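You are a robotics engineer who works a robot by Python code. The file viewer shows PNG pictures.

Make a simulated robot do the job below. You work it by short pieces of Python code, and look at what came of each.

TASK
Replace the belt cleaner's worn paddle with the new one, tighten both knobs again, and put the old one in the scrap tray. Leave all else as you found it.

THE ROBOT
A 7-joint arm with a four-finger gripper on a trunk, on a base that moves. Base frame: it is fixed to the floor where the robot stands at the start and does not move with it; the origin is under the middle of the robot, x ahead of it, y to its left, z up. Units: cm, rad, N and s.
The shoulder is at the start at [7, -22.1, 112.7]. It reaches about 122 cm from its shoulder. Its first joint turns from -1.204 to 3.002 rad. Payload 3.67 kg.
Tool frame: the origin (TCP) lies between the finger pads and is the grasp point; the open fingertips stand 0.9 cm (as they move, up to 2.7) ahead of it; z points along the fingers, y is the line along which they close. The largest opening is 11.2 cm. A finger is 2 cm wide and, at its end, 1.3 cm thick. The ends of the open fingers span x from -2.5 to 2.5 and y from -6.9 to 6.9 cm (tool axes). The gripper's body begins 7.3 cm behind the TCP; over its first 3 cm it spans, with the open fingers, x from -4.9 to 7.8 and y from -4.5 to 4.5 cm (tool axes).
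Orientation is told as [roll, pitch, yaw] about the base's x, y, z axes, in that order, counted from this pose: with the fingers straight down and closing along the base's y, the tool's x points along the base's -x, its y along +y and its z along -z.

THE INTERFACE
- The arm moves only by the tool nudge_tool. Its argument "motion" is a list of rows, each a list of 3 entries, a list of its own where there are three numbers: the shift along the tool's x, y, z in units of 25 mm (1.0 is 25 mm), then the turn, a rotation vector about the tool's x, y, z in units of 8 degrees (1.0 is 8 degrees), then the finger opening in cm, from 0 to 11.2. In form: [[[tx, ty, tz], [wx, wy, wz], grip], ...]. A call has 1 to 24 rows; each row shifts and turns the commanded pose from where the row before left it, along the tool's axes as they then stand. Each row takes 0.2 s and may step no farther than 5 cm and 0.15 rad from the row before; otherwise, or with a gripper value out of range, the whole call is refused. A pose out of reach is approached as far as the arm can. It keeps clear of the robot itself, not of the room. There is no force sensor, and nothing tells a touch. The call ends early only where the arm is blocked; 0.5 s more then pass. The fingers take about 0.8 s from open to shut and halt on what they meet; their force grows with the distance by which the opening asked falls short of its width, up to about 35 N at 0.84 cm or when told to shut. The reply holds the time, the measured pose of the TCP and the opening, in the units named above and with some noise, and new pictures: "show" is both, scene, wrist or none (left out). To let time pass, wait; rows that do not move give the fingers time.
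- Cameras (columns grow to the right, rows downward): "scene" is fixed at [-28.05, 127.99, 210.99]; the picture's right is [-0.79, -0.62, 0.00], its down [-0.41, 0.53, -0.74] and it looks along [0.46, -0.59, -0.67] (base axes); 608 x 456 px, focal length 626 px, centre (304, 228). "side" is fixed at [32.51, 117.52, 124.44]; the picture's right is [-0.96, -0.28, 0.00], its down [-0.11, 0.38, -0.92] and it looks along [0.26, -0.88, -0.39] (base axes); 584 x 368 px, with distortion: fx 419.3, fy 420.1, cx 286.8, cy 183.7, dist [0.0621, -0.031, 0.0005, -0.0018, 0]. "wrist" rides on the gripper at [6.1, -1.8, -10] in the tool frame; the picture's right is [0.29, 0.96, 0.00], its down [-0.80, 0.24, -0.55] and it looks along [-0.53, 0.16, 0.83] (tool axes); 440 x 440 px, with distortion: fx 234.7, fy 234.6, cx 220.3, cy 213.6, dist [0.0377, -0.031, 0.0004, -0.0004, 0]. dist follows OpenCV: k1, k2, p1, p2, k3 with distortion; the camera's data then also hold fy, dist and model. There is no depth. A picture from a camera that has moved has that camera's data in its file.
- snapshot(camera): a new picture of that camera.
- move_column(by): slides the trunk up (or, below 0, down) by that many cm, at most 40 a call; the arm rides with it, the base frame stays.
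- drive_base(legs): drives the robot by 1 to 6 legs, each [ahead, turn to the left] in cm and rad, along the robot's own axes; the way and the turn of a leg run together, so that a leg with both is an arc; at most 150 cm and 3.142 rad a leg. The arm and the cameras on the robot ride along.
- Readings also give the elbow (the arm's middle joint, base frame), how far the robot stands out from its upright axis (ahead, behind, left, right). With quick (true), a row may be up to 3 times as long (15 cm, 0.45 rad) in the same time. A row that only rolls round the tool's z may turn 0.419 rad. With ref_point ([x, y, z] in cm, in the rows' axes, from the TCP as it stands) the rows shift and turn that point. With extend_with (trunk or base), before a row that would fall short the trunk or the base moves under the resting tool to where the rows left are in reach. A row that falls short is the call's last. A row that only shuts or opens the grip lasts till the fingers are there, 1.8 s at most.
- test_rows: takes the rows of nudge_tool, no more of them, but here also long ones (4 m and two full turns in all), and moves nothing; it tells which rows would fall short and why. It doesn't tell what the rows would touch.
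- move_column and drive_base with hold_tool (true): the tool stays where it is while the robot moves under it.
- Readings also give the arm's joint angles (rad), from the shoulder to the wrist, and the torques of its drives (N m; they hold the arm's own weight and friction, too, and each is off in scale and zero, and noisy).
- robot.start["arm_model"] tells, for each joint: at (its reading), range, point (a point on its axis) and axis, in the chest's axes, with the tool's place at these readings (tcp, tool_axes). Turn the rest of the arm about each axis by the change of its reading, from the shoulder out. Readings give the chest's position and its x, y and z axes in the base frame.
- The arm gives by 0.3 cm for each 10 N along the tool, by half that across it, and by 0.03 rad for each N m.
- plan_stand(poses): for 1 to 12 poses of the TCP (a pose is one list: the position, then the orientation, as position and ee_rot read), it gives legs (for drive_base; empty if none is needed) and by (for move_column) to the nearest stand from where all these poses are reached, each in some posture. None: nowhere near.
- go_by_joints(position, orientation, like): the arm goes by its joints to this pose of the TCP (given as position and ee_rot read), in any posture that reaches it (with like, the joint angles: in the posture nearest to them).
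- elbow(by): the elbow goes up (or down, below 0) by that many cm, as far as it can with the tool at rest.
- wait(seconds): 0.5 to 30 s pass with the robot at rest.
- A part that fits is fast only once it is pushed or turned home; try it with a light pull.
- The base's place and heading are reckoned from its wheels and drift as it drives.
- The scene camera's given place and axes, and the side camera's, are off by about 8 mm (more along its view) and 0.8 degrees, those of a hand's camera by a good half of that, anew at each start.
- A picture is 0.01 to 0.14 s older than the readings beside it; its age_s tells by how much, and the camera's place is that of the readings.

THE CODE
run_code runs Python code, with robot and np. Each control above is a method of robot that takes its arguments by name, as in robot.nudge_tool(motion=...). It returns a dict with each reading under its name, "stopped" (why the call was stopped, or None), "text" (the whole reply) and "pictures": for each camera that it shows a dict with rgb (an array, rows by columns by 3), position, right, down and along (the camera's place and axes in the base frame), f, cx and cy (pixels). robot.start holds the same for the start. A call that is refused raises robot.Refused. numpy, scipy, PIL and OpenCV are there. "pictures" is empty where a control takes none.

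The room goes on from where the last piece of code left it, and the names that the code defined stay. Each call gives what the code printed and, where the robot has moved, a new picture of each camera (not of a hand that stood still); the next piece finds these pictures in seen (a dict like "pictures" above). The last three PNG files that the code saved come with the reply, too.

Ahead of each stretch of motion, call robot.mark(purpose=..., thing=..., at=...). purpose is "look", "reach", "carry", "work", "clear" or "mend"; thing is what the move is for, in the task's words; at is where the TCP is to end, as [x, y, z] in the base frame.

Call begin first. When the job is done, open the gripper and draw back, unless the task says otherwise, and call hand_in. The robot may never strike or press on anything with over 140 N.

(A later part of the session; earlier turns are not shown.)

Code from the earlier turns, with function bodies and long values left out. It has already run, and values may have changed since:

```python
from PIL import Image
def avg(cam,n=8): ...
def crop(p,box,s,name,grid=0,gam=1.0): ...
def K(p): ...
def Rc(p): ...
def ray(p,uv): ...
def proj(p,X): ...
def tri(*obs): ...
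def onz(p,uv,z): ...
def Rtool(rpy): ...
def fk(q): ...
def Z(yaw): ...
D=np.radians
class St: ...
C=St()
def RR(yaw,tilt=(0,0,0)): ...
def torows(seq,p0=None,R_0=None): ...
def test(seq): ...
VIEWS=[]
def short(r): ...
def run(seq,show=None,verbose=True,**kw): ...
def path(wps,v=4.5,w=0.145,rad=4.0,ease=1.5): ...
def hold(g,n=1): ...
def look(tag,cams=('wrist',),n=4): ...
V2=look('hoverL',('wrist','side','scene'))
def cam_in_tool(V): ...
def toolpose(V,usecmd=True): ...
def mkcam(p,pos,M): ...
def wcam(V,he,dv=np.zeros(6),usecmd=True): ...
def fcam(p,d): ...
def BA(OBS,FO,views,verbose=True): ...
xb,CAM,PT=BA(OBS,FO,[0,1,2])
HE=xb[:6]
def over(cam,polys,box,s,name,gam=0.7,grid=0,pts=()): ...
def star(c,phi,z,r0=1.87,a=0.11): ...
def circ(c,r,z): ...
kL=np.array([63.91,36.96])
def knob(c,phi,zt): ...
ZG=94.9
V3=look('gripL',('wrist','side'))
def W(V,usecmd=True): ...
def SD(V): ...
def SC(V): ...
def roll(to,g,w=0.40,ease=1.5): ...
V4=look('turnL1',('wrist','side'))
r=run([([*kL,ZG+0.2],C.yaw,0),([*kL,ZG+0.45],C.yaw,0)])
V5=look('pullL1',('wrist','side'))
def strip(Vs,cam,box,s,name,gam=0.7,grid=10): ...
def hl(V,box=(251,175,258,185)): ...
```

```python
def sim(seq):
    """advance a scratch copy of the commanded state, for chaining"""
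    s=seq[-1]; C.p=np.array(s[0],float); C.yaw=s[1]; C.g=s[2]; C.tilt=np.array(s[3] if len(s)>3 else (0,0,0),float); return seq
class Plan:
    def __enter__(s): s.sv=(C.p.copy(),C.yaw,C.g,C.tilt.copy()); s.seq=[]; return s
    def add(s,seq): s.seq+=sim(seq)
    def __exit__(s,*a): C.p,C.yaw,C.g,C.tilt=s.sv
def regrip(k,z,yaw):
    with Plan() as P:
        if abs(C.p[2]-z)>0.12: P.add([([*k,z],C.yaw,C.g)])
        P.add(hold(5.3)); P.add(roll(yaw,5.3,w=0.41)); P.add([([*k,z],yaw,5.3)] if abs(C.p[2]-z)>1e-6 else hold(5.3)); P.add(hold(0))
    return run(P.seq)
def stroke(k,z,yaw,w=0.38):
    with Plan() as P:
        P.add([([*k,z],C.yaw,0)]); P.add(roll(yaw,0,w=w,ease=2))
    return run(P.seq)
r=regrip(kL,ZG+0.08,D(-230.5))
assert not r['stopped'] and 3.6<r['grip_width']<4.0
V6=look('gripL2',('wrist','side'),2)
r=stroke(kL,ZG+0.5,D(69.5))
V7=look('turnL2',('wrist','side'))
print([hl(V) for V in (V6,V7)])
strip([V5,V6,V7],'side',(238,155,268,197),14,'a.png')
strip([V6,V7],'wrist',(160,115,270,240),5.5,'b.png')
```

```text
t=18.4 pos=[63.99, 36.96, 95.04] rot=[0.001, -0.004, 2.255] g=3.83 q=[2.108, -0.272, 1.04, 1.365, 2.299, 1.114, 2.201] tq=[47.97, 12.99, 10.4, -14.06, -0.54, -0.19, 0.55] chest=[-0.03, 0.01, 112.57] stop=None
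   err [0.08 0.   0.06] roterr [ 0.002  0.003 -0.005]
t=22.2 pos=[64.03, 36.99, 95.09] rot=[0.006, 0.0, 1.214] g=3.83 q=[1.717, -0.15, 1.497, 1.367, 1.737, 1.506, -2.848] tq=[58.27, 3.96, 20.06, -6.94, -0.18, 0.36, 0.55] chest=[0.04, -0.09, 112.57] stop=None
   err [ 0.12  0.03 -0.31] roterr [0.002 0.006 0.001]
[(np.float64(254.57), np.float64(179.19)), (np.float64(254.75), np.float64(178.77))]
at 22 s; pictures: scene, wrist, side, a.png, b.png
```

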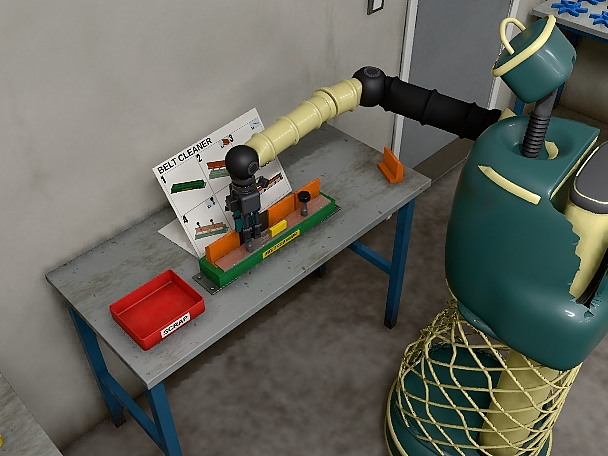

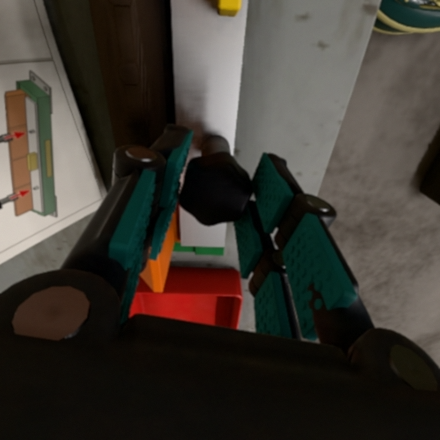

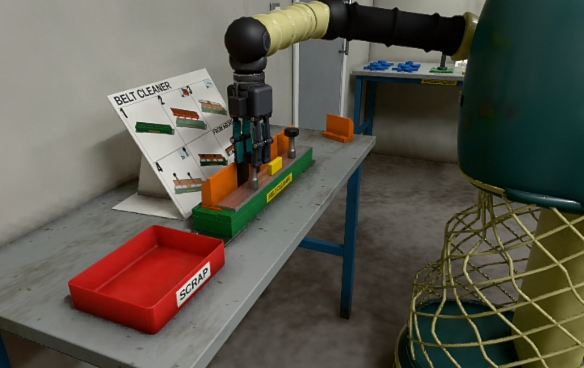

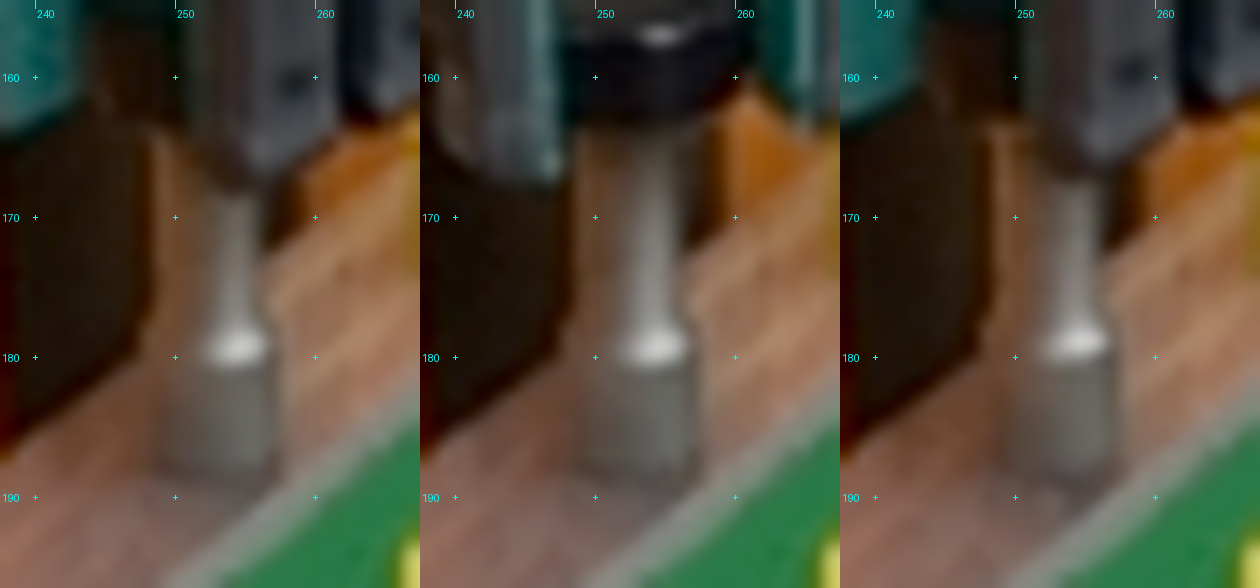

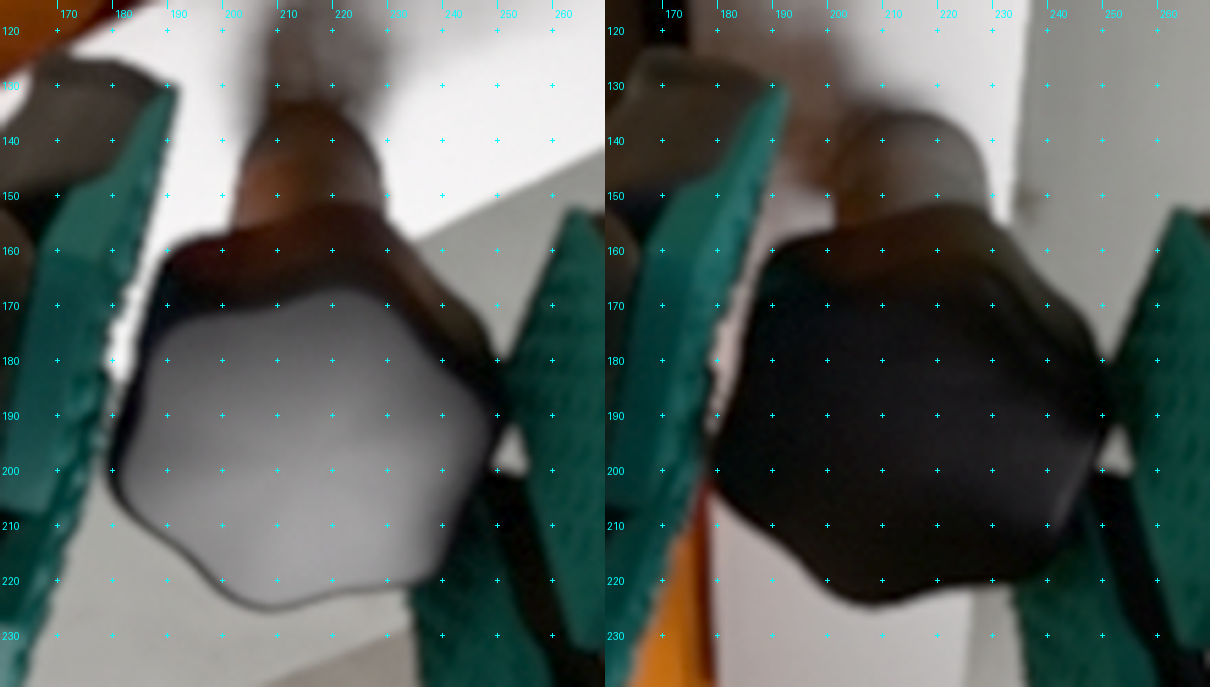

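```python
r=regrip(kL,ZG+0.12,D(-230.5))
assert not r['stopped'] and 3.6<r['grip_width']<4.0
V8=look('gripL3',('wrist','side'),2)
r=stroke(kL,ZG+0.6,D(69.5))
V9=look('turnL3',('wrist','side'))
print([hl(V) for V in (V8,V9)])
strip([V7,V8,V9],'side',(238,155,268,197),14,'a.png')
strip([V8,V9],'wrist',(160,115,270,240),5.5,'b.png')
```

```text
t=27.1 pos=[63.85, 36.92, 94.9] rot=[0.0, -0.001, 2.256] g=3.82 q=[2.089, -0.264, 1.063, 1.367, 2.265, 1.129, 2.217] tq=[50.59, 15.07, 10.88, -13.9, -0.79, 0.05, 0.84] chest=[-0.01, -0.12, 112.54] stop=None
   err [-0.06 -0.04 -0.12] roterr [ 0.001  0.001 -0.004]
t=30.9 pos=[64.08, 37.05, 95.19] rot=[0.005, -0.003, 1.214] g=3.82 q=[1.716, -0.15, 1.499, 1.368, 1.731, 1.504, -2.848] tq=[60.91, 4.18, 22.3, -8.5, -0.38, 0.04, 0.83] chest=[0.03, -0.0, 112.75] stop=None
   err [ 0.17  0.09 -0.31] roterr [0.005 0.004 0.001]
[(np.float64(254.61), np.float64(178.74)), (np.float64(254.57), np.float64(178.48))]
at 31 s; pictures: scene, wrist, side, a.png, b.png
```

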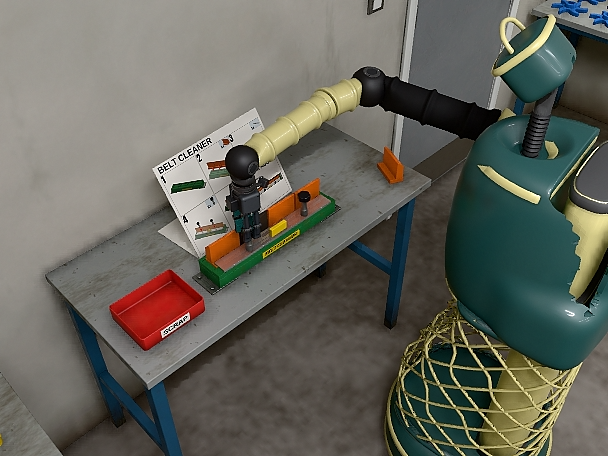

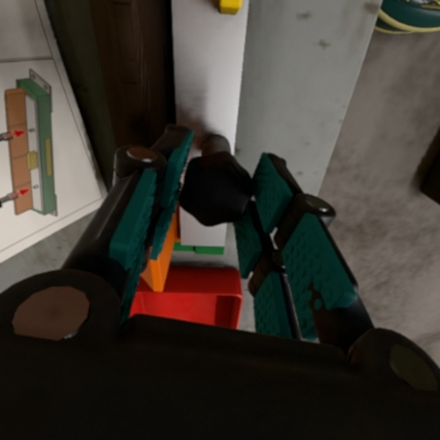

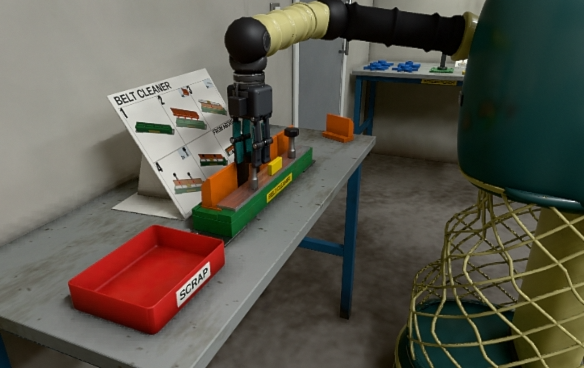

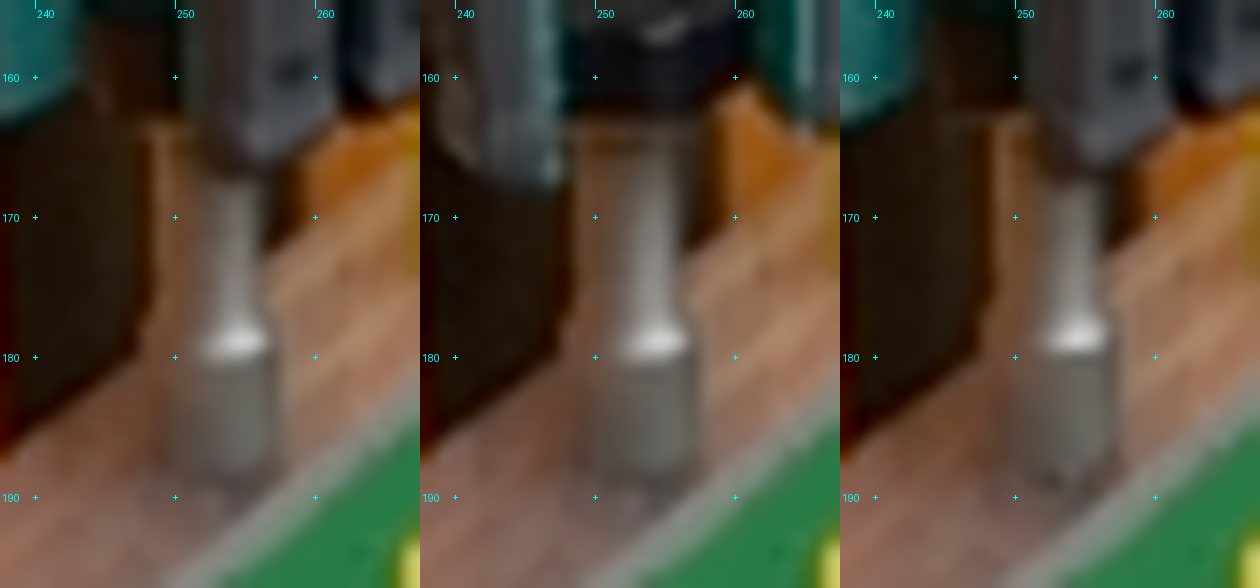

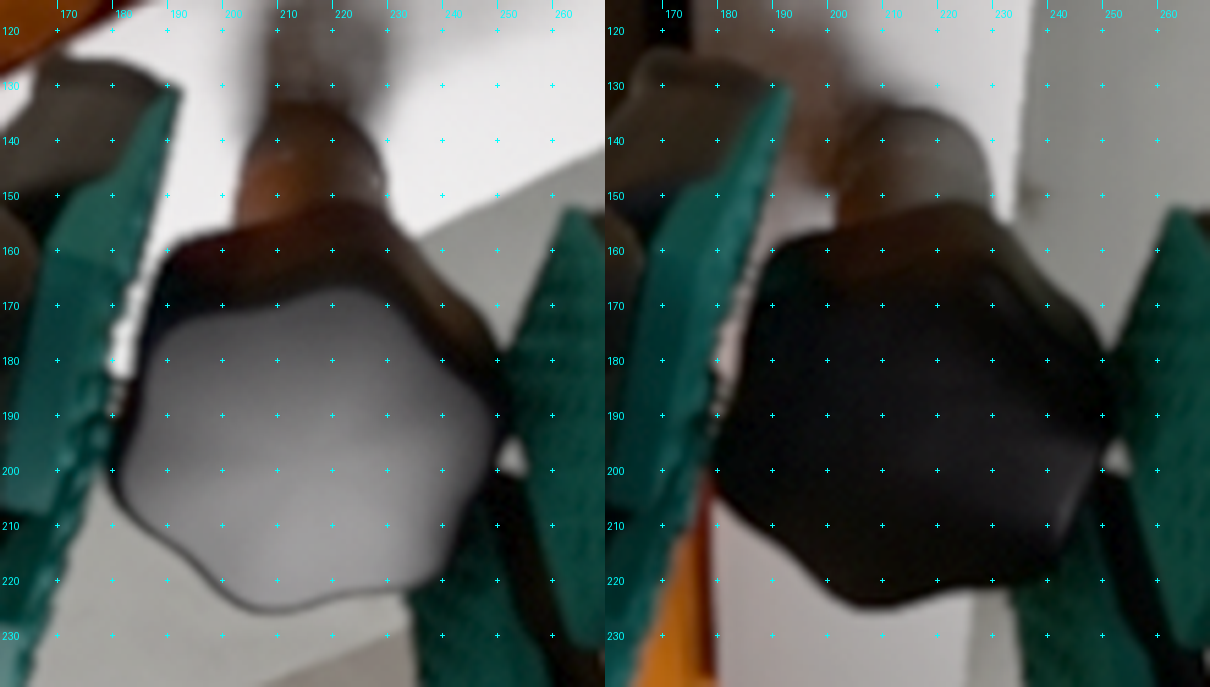

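```python
r=regrip(kL,ZG+0.22,D(-230.5))
assert not r['stopped'] and 3.6<r['grip_width']<4.0
V10=look('gripL4',('wrist','side'),2)
r=stroke(kL,ZG+0.7,D(69.5))
V11=look('turnL4',('wrist','side'))
print([hl(V) for V in (V10,V11)])
strip([V9,V10,V11],'side',(238,155,268,197),14,'a.png')
strip([V10,V11],'wrist',(160,115,270,240),5.5,'b.png')
```

```text
t=35.7 pos=[64.04, 37.06, 95.06] rot=[0.001, -0.002, 2.257] g=3.86 q=[2.072, -0.253, 1.084, 1.367, 2.232, 1.145, 2.231] tq=[50.05, 15.39, 11.56, -14.44, -0.44, -0.18, 0.61] chest=[0.06, -0.03, 112.65] stop=None
   err [ 0.13  0.1  -0.06] roterr [ 0.001  0.002 -0.003]
t=39.5 pos=[63.97, 36.93, 95.29] rot=[0.002, -0.002, 1.216] g=3.86 q=[1.709, -0.15, 1.506, 1.368, 1.724, 1.513, -2.848] tq=[61.85, 5.38, 21.89, -8.62, -1.2, -0.27, 0.73] chest=[0.11, -0.0, 112.65] stop=None
   err [ 0.06 -0.03 -0.31] roterr [0.003 0.001 0.003]
[(np.float64(254.42), np.float64(178.5)), (np.float64(254.72), np.float64(177.9))]
at 39 s; pictures: scene, wrist, side, a.png, b.png
```

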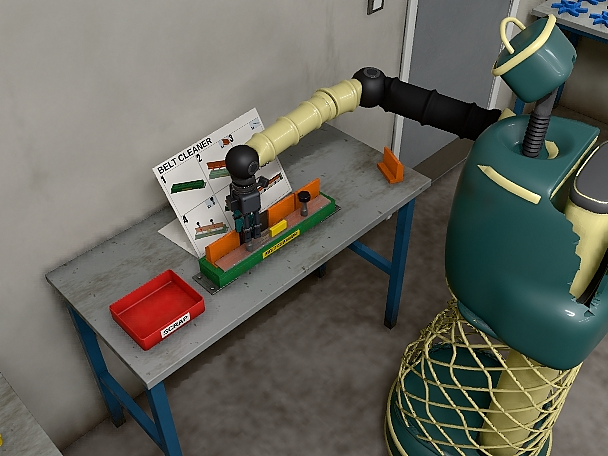

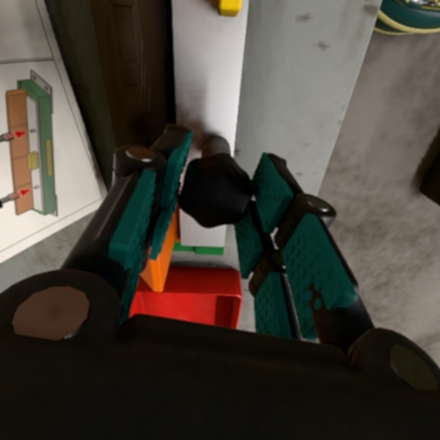

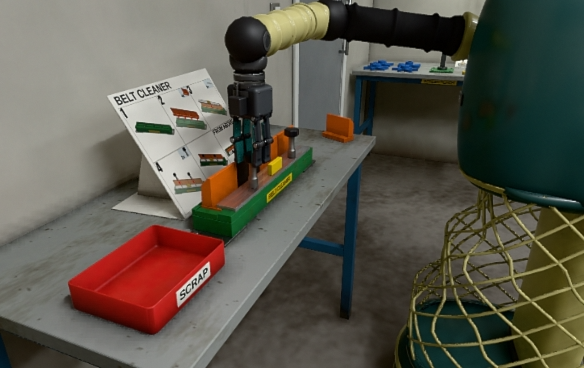

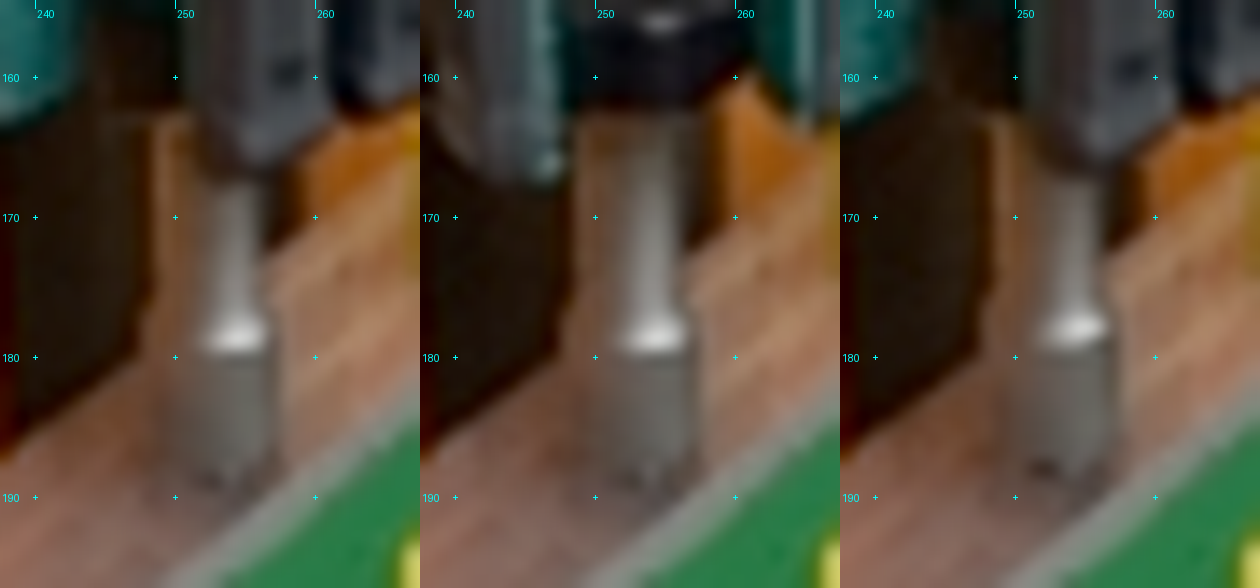

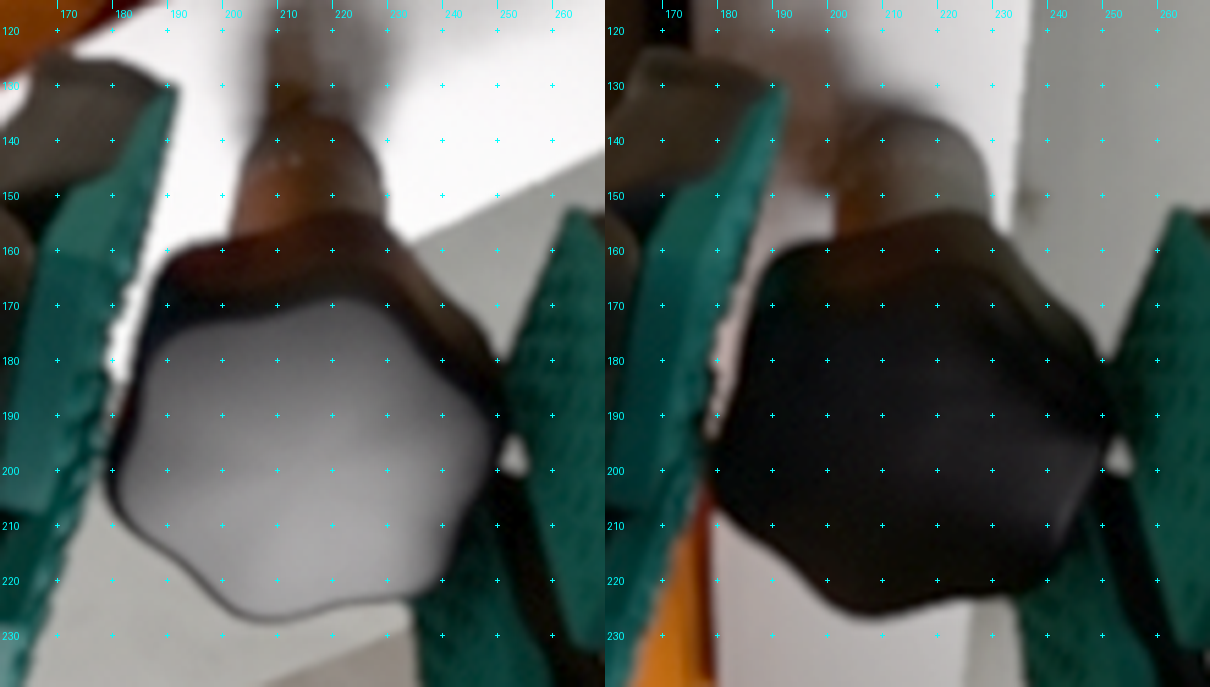

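```python
totL=1180
for it in range(2):
    z=ZG-0.06+totL/360*0.125
    r=regrip(kL,z,D(-230.5))
    assert not r['stopped'] and 3.6<r['grip_width']<4.0
    Va=look('gripL',('wrist','side'),2)
    r=stroke(kL,z+0.5,D(69.5)); totL+=300
    Vb=look('turnL',('wrist','side'))
    print(totL,[hl(V,(251,171,258,185)) for V in (Va,Vb)])
    if r['stopped'] or r['position'][2]-C.p[2]>-0.17: break
strip([V11,Va,Vb],'side',(238,155,268,197),14,'a.png')
strip([Va,Vb],'wrist',(160,115,270,240),5.5,'b.png')
```

```text
t=44.1 pos=[64.01, 37.04, 95.23] rot=[0.002, -0.001, 2.259] g=3.86 q=[2.058, -0.248, 1.101, 1.367, 2.21, 1.161, 2.241] tq=[52.35, 13.53, 13.03, -13.63, -0.42, -0.29, 0.81] chest=[0.09, -0.07, 112.84] stop=None
   err [ 0.1   0.08 -0.02] roterr [-0.     0.002 -0.001]
t=47.9 pos=[64.12, 36.9, 95.67] rot=[0.002, -0.005, 1.217] g=3.86 q=[1.709, -0.148, 1.513, 1.367, 1.721, 1.517, -2.85] tq=[54.41, 3.64, 17.87, -7.42, -0.82, -0.22, 0.68] chest=[0.09, -0.08, 112.85] stop=None
   err [ 0.21 -0.06 -0.08] roterr [0.005 0.    0.004]
1480 [(np.float64(254.61), np.float64(177.84)), (np.float64(254.38), np.float64(175.73))]
at 48 s; pictures: scene, wrist, side, a.png, b.png
```

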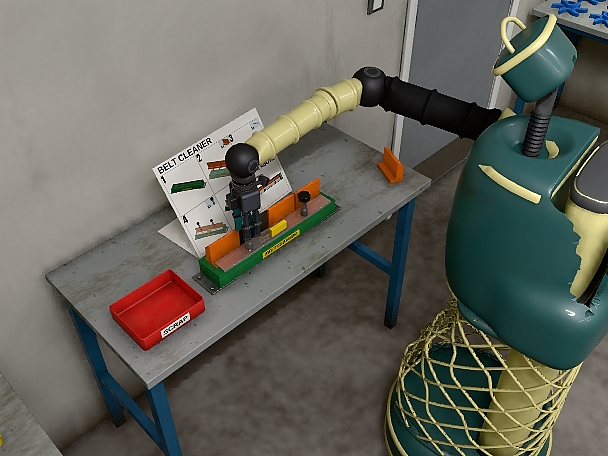

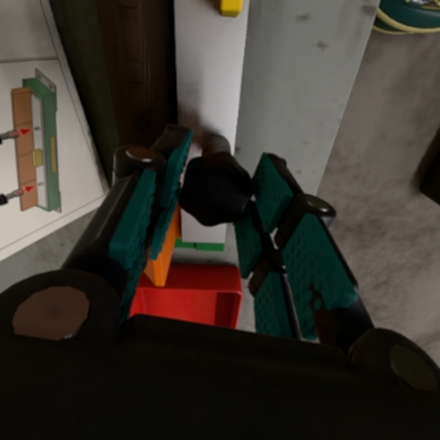

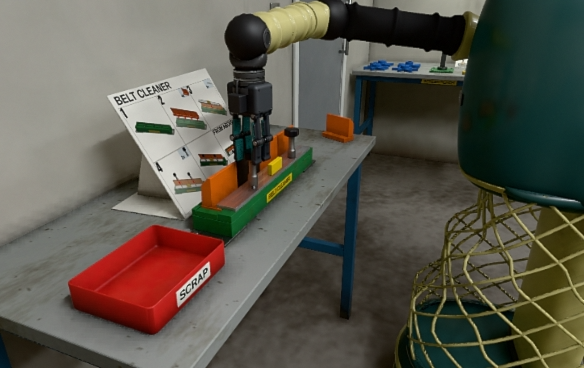

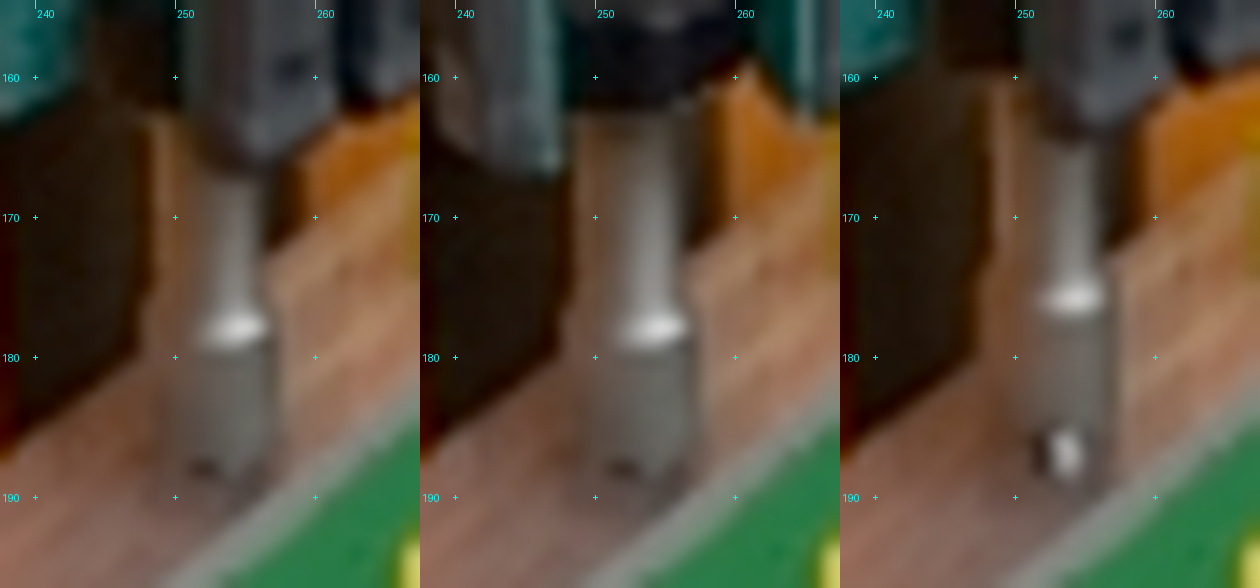

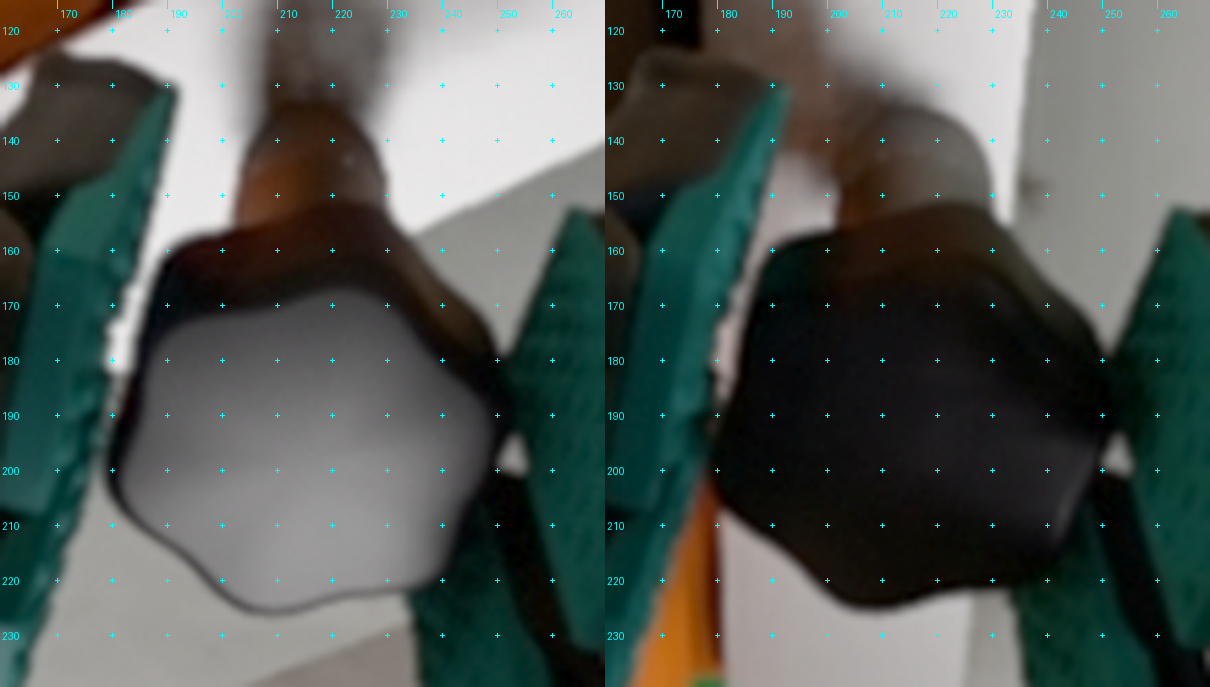

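```python
robot.mark(purpose='carry',thing='left knob',at=[66,-8,88.6])
r=run(path([([*kL,100.0],C.yaw,0)],v=2.0))
V12=look('liftL',('wrist','side','scene'))
crop(V12['side'],(225,120,305,205),12,'a.png',10,0.7)
crop(V12['wrist'],(120,60,320,260),5,'b.png',10,0.7)
scb=CAM['sc']; sdb=CAM['sd']
# table height from dirt marks
for o in ([(sdb,(317.3,204)),(scb,(303.3,268.2)),(CAM[0],(236.5,131.5))],[(sdb,(260,228.3)),(scb,(245.3,283)),(CAM[0],(295,203))]):
    print(tri(*o))
crop(V12['scene'],(270,110,440,270),7,'c.png',10,0.8)
```

```text
t=49.2 pos=[63.9, 37.02, 100.01] rot=[0.001, -0.003, 1.215] g=3.86 q=[1.754, -0.152, 1.548, 1.356, 1.756, 1.557, -2.852] tq=[54.5, 3.44, 18.76, -7.05, -0.33, -0.07, 0.62] chest=[0.08, -0.07, 112.84] stop=None
   err [-0.01  0.06  0.01] roterr [ 0.003 -0.     0.002]
(array([50.89, 28.41, 79.79]), [0.04, 0.03, 0.03])
(array([60.11, 43.35, 79.85]), [0.04, 0.05, 0.03])
at 49 s; pictures: scene, wrist, side, a.png, b.png, c.png
```

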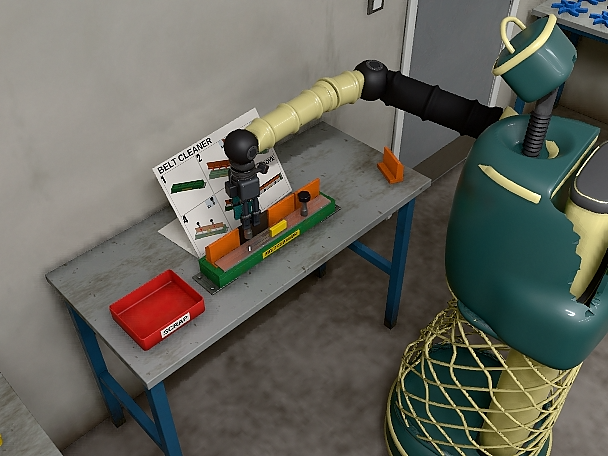

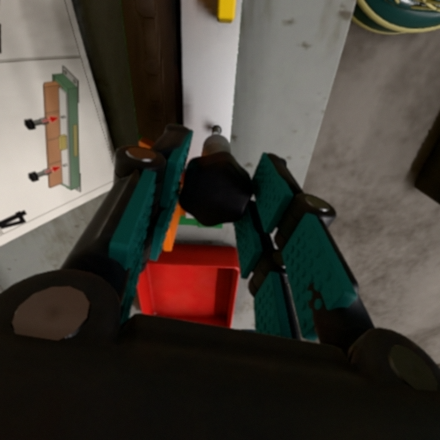

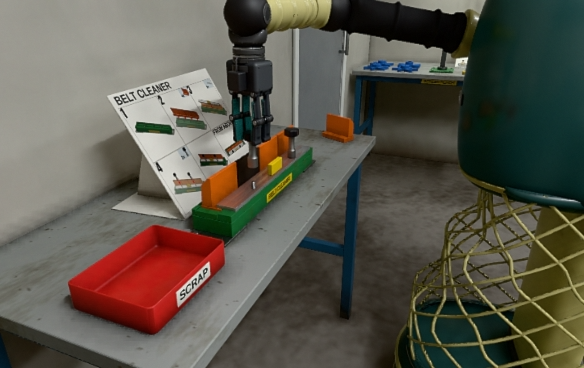

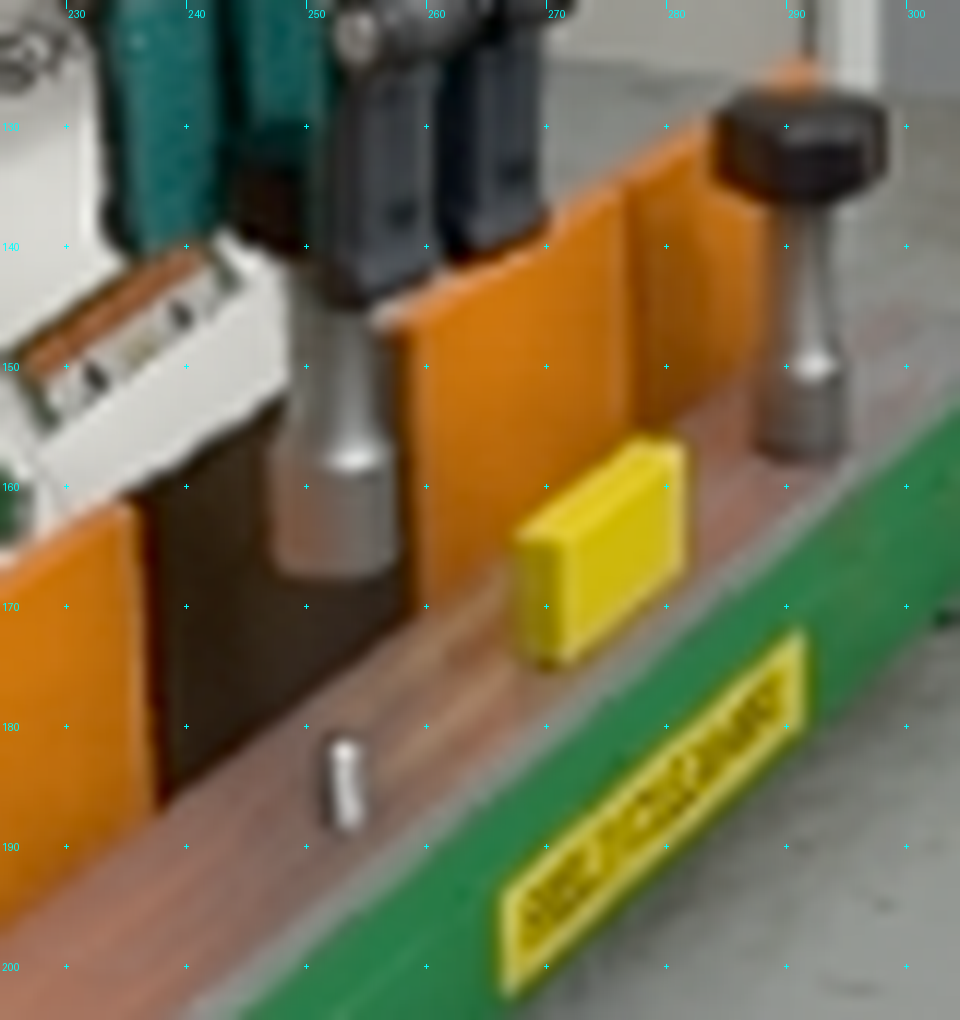

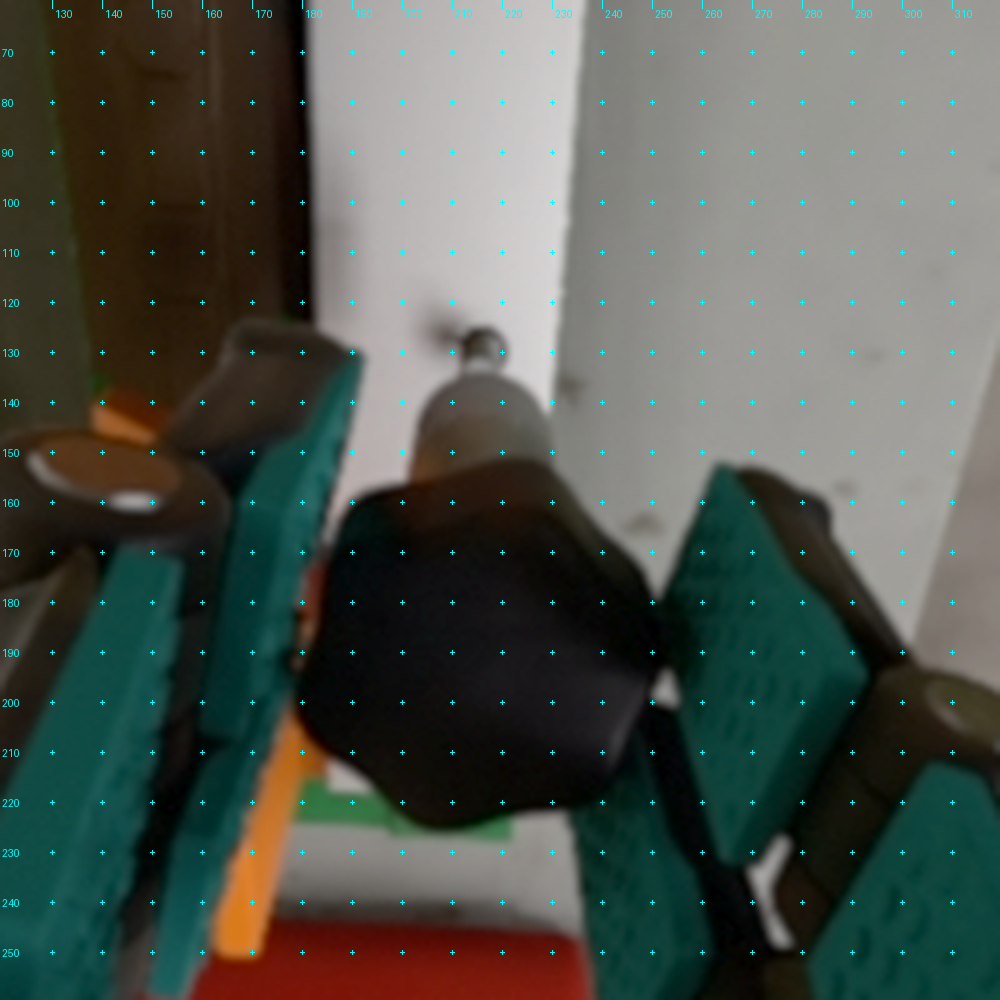

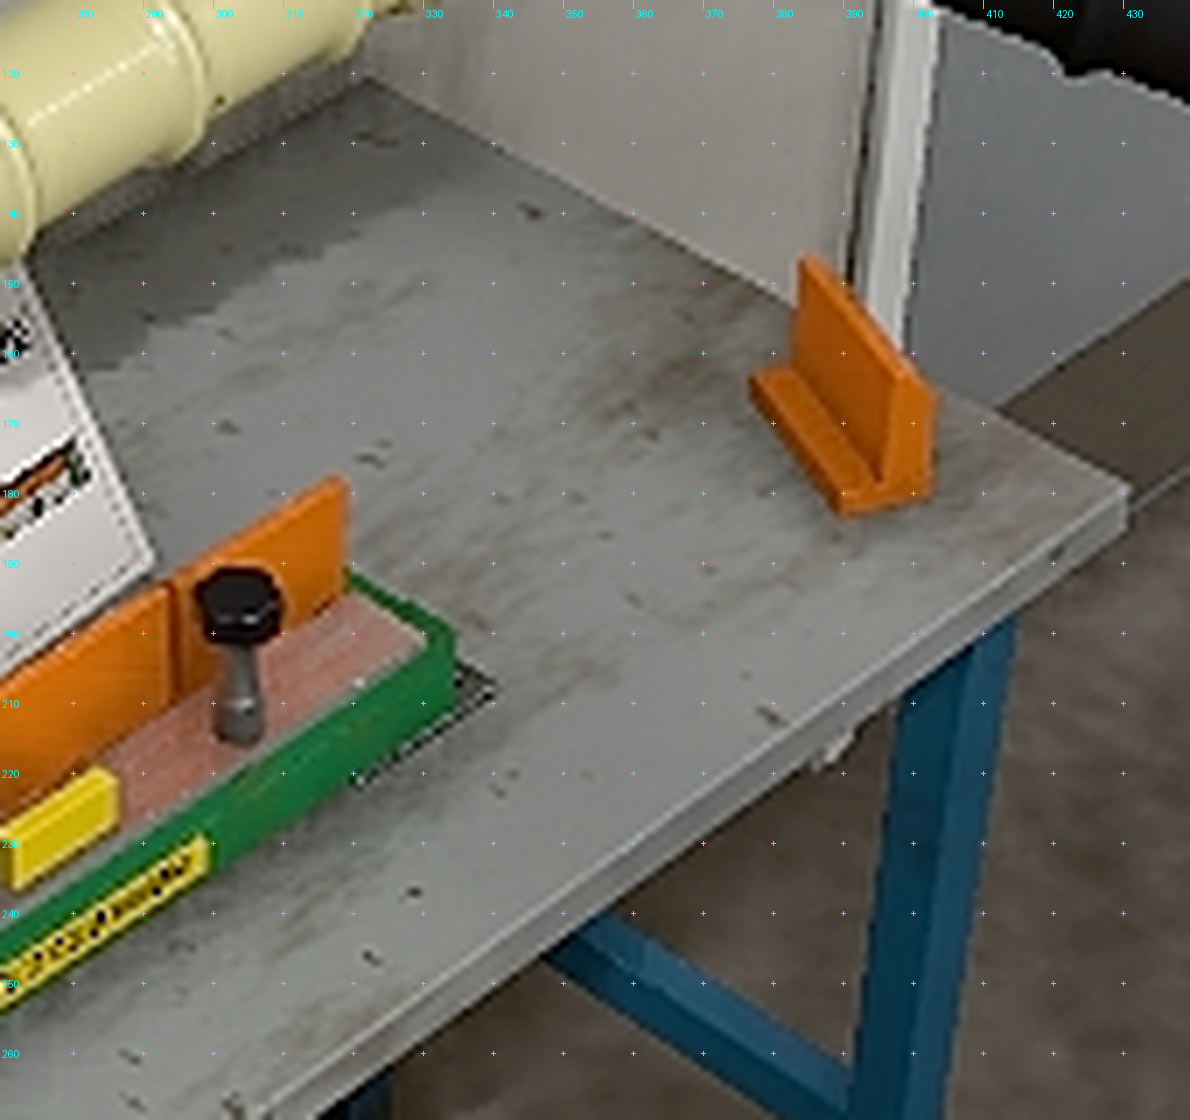

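```python
pkL=np.array([67.,-12.]); pkR=np.array([58.,-8.])
robot.mark(purpose='carry',thing='left knob',at=[*pkL,88.6])
seq=path([([*kL,105.5],D(60),0),([66.3,-1,105.5],D(-55),0),([*pkL,99],D(-85),0),([*pkL,89.6],D(-90),0)],rad=5)
print(len(seq)); test(seq[:24])
r=run(seq)
V13=look('aboveparkL',('wrist','side','scene'))
r=run(path([([*pkL,88.45],C.yaw,0)],v=0.5))
V14=look('parkL',('wrist','side','scene'))
strip([V13,V14],'scene',(320,130,385,200),9,'a.png')
strip([V13,V14],'wrist',(160,105,270,240),5.5,'b.png')
```

```text
22
every row is in reach
t=54.6 pos=[67.2, -11.88, 89.56] rot=[-0.001, -0.002, -1.568] g=3.86 q=[1.854, 0.723, 1.203, 1.981, 1.696, 1.33, -0.372] tq=[51.2, -4.37, 18.18, -6.59, -0.31, -0.05, 0.69] chest=[-0.01, -0.07, 112.67] stop=None
   err [ 0.2   0.12 -0.04] roterr [-0.002  0.001  0.003]
t=55.8 pos=[66.97, -11.84, 88.58] rot=[-0.001, 0.0, -1.568] g=3.86 q=[1.843, 0.721, 1.194, 1.983, 1.684, 1.316, -0.367] tq=[50.05, -4.51, 17.61, -7.37, -0.48, -0.12, 0.61] chest=[-0.01, -0.07, 112.67] stop=None
   err [-0.03  0.16  0.13] roterr [-0.     0.001  0.003]
at 56 s; pictures: scene, wrist, side, a.png, b.png
```

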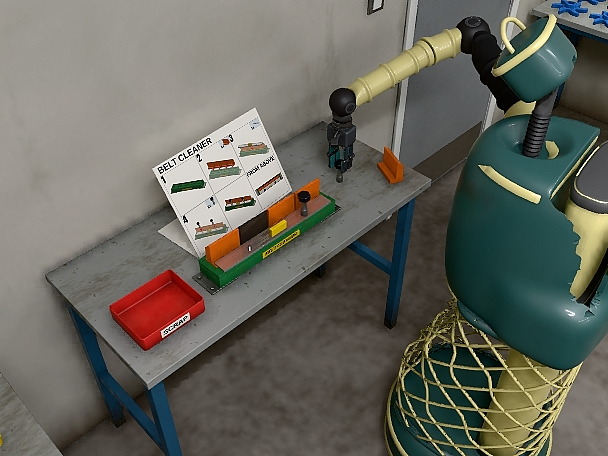

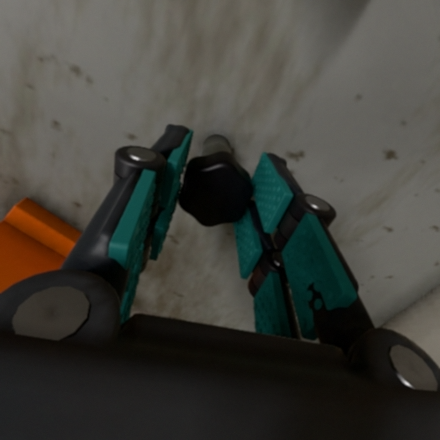

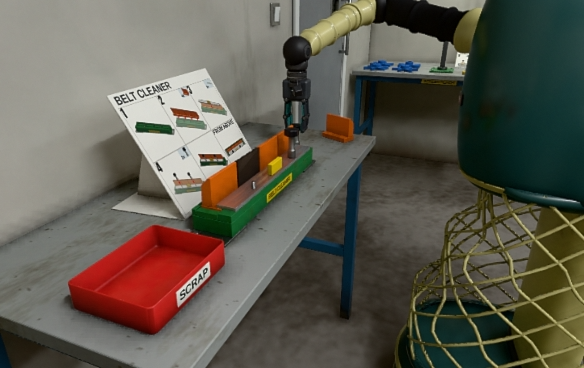

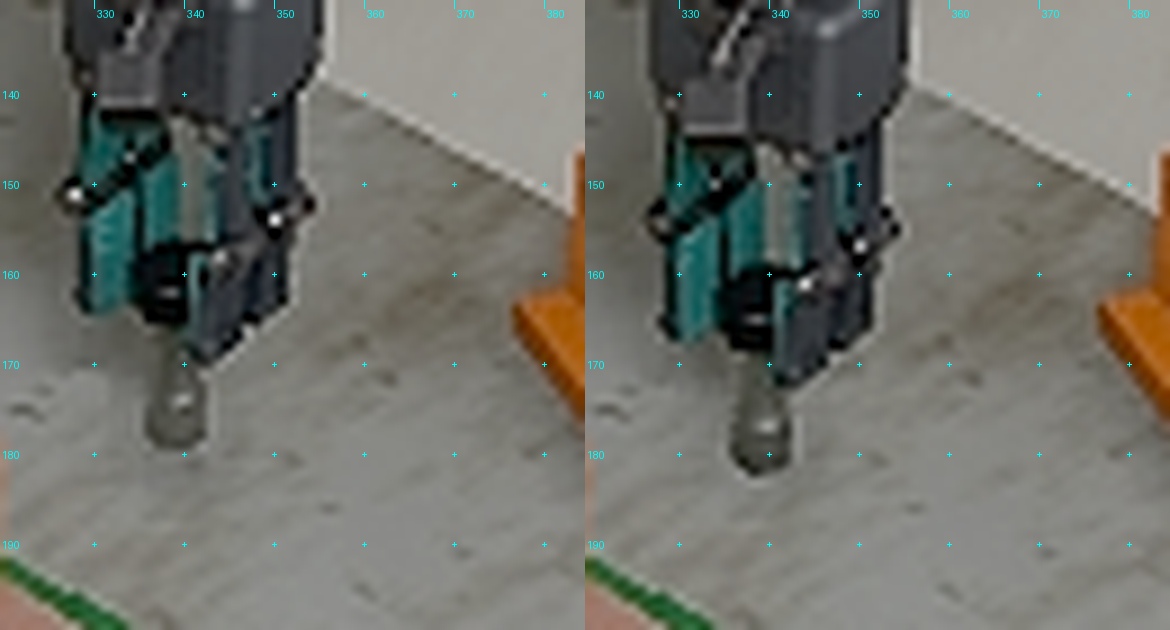

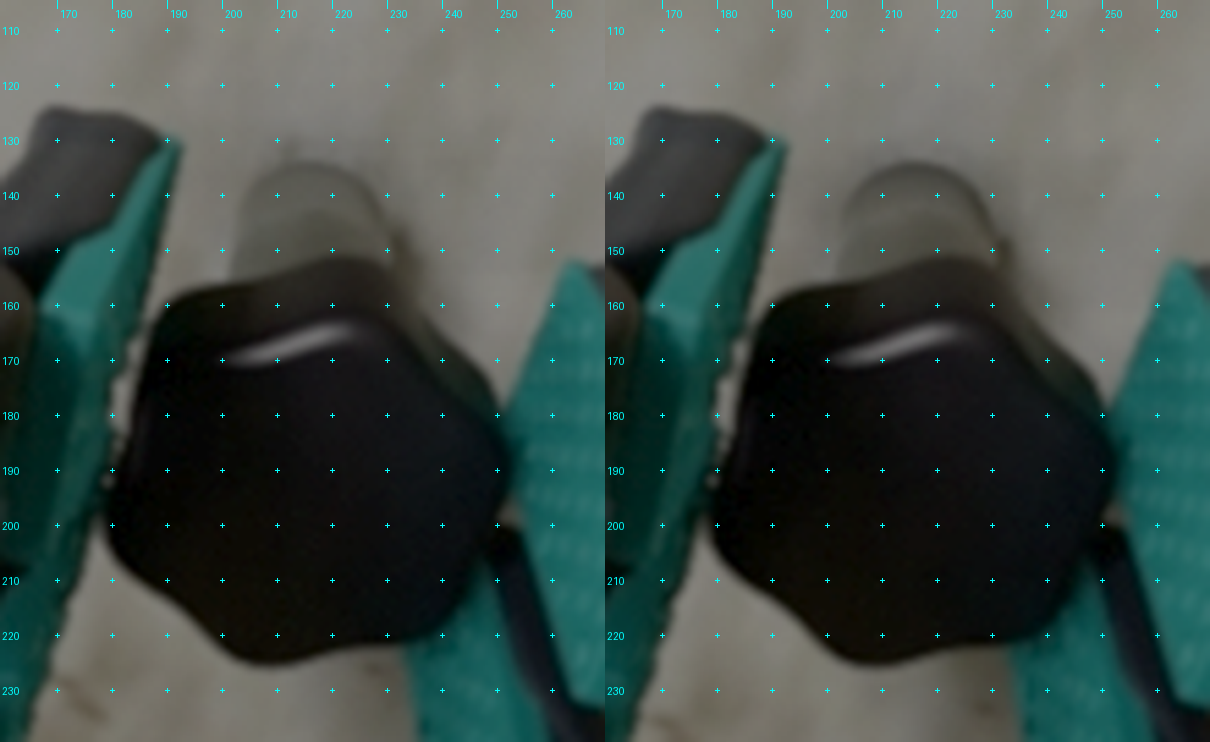

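```python
robot.mark(purpose='clear',thing='left knob',at=[*pkL,94])
with Plan() as P:
    P.add([([*pkL,88.38],C.yaw,0)]); P.add(hold(4.3)); P.add(hold(5.4)); P.add(path([([*pkL,94.5],C.yaw,5.4)],v=3))
r=run(P.seq)
V15=look('leftL',('wrist','side','scene'))
over(W(V15),knob(pkL,C.yaw,87.5),(120,70,320,260),5,'a.png',grid=10)
crop(V15['wrist'],(0,100,180,330),5,'b.png',10,0.7)
```

```text
t=58.5 pos=[67.07, -12.04, 94.53] rot=[-0.001, 0.0, -1.568] g=5.36 q=[1.909, 0.733, 1.236, 1.979, 1.763, 1.382, -0.387] tq=[47.51, -5.07, 16.35, -6.52, -0.41, -0.34, 0.64] chest=[-0.0, -0.05, 112.55] stop=None
   err [ 0.07 -0.04  0.03] roterr [-0.     0.001  0.003]
at 59 s; pictures: scene, wrist, side, a.png, b.png
```

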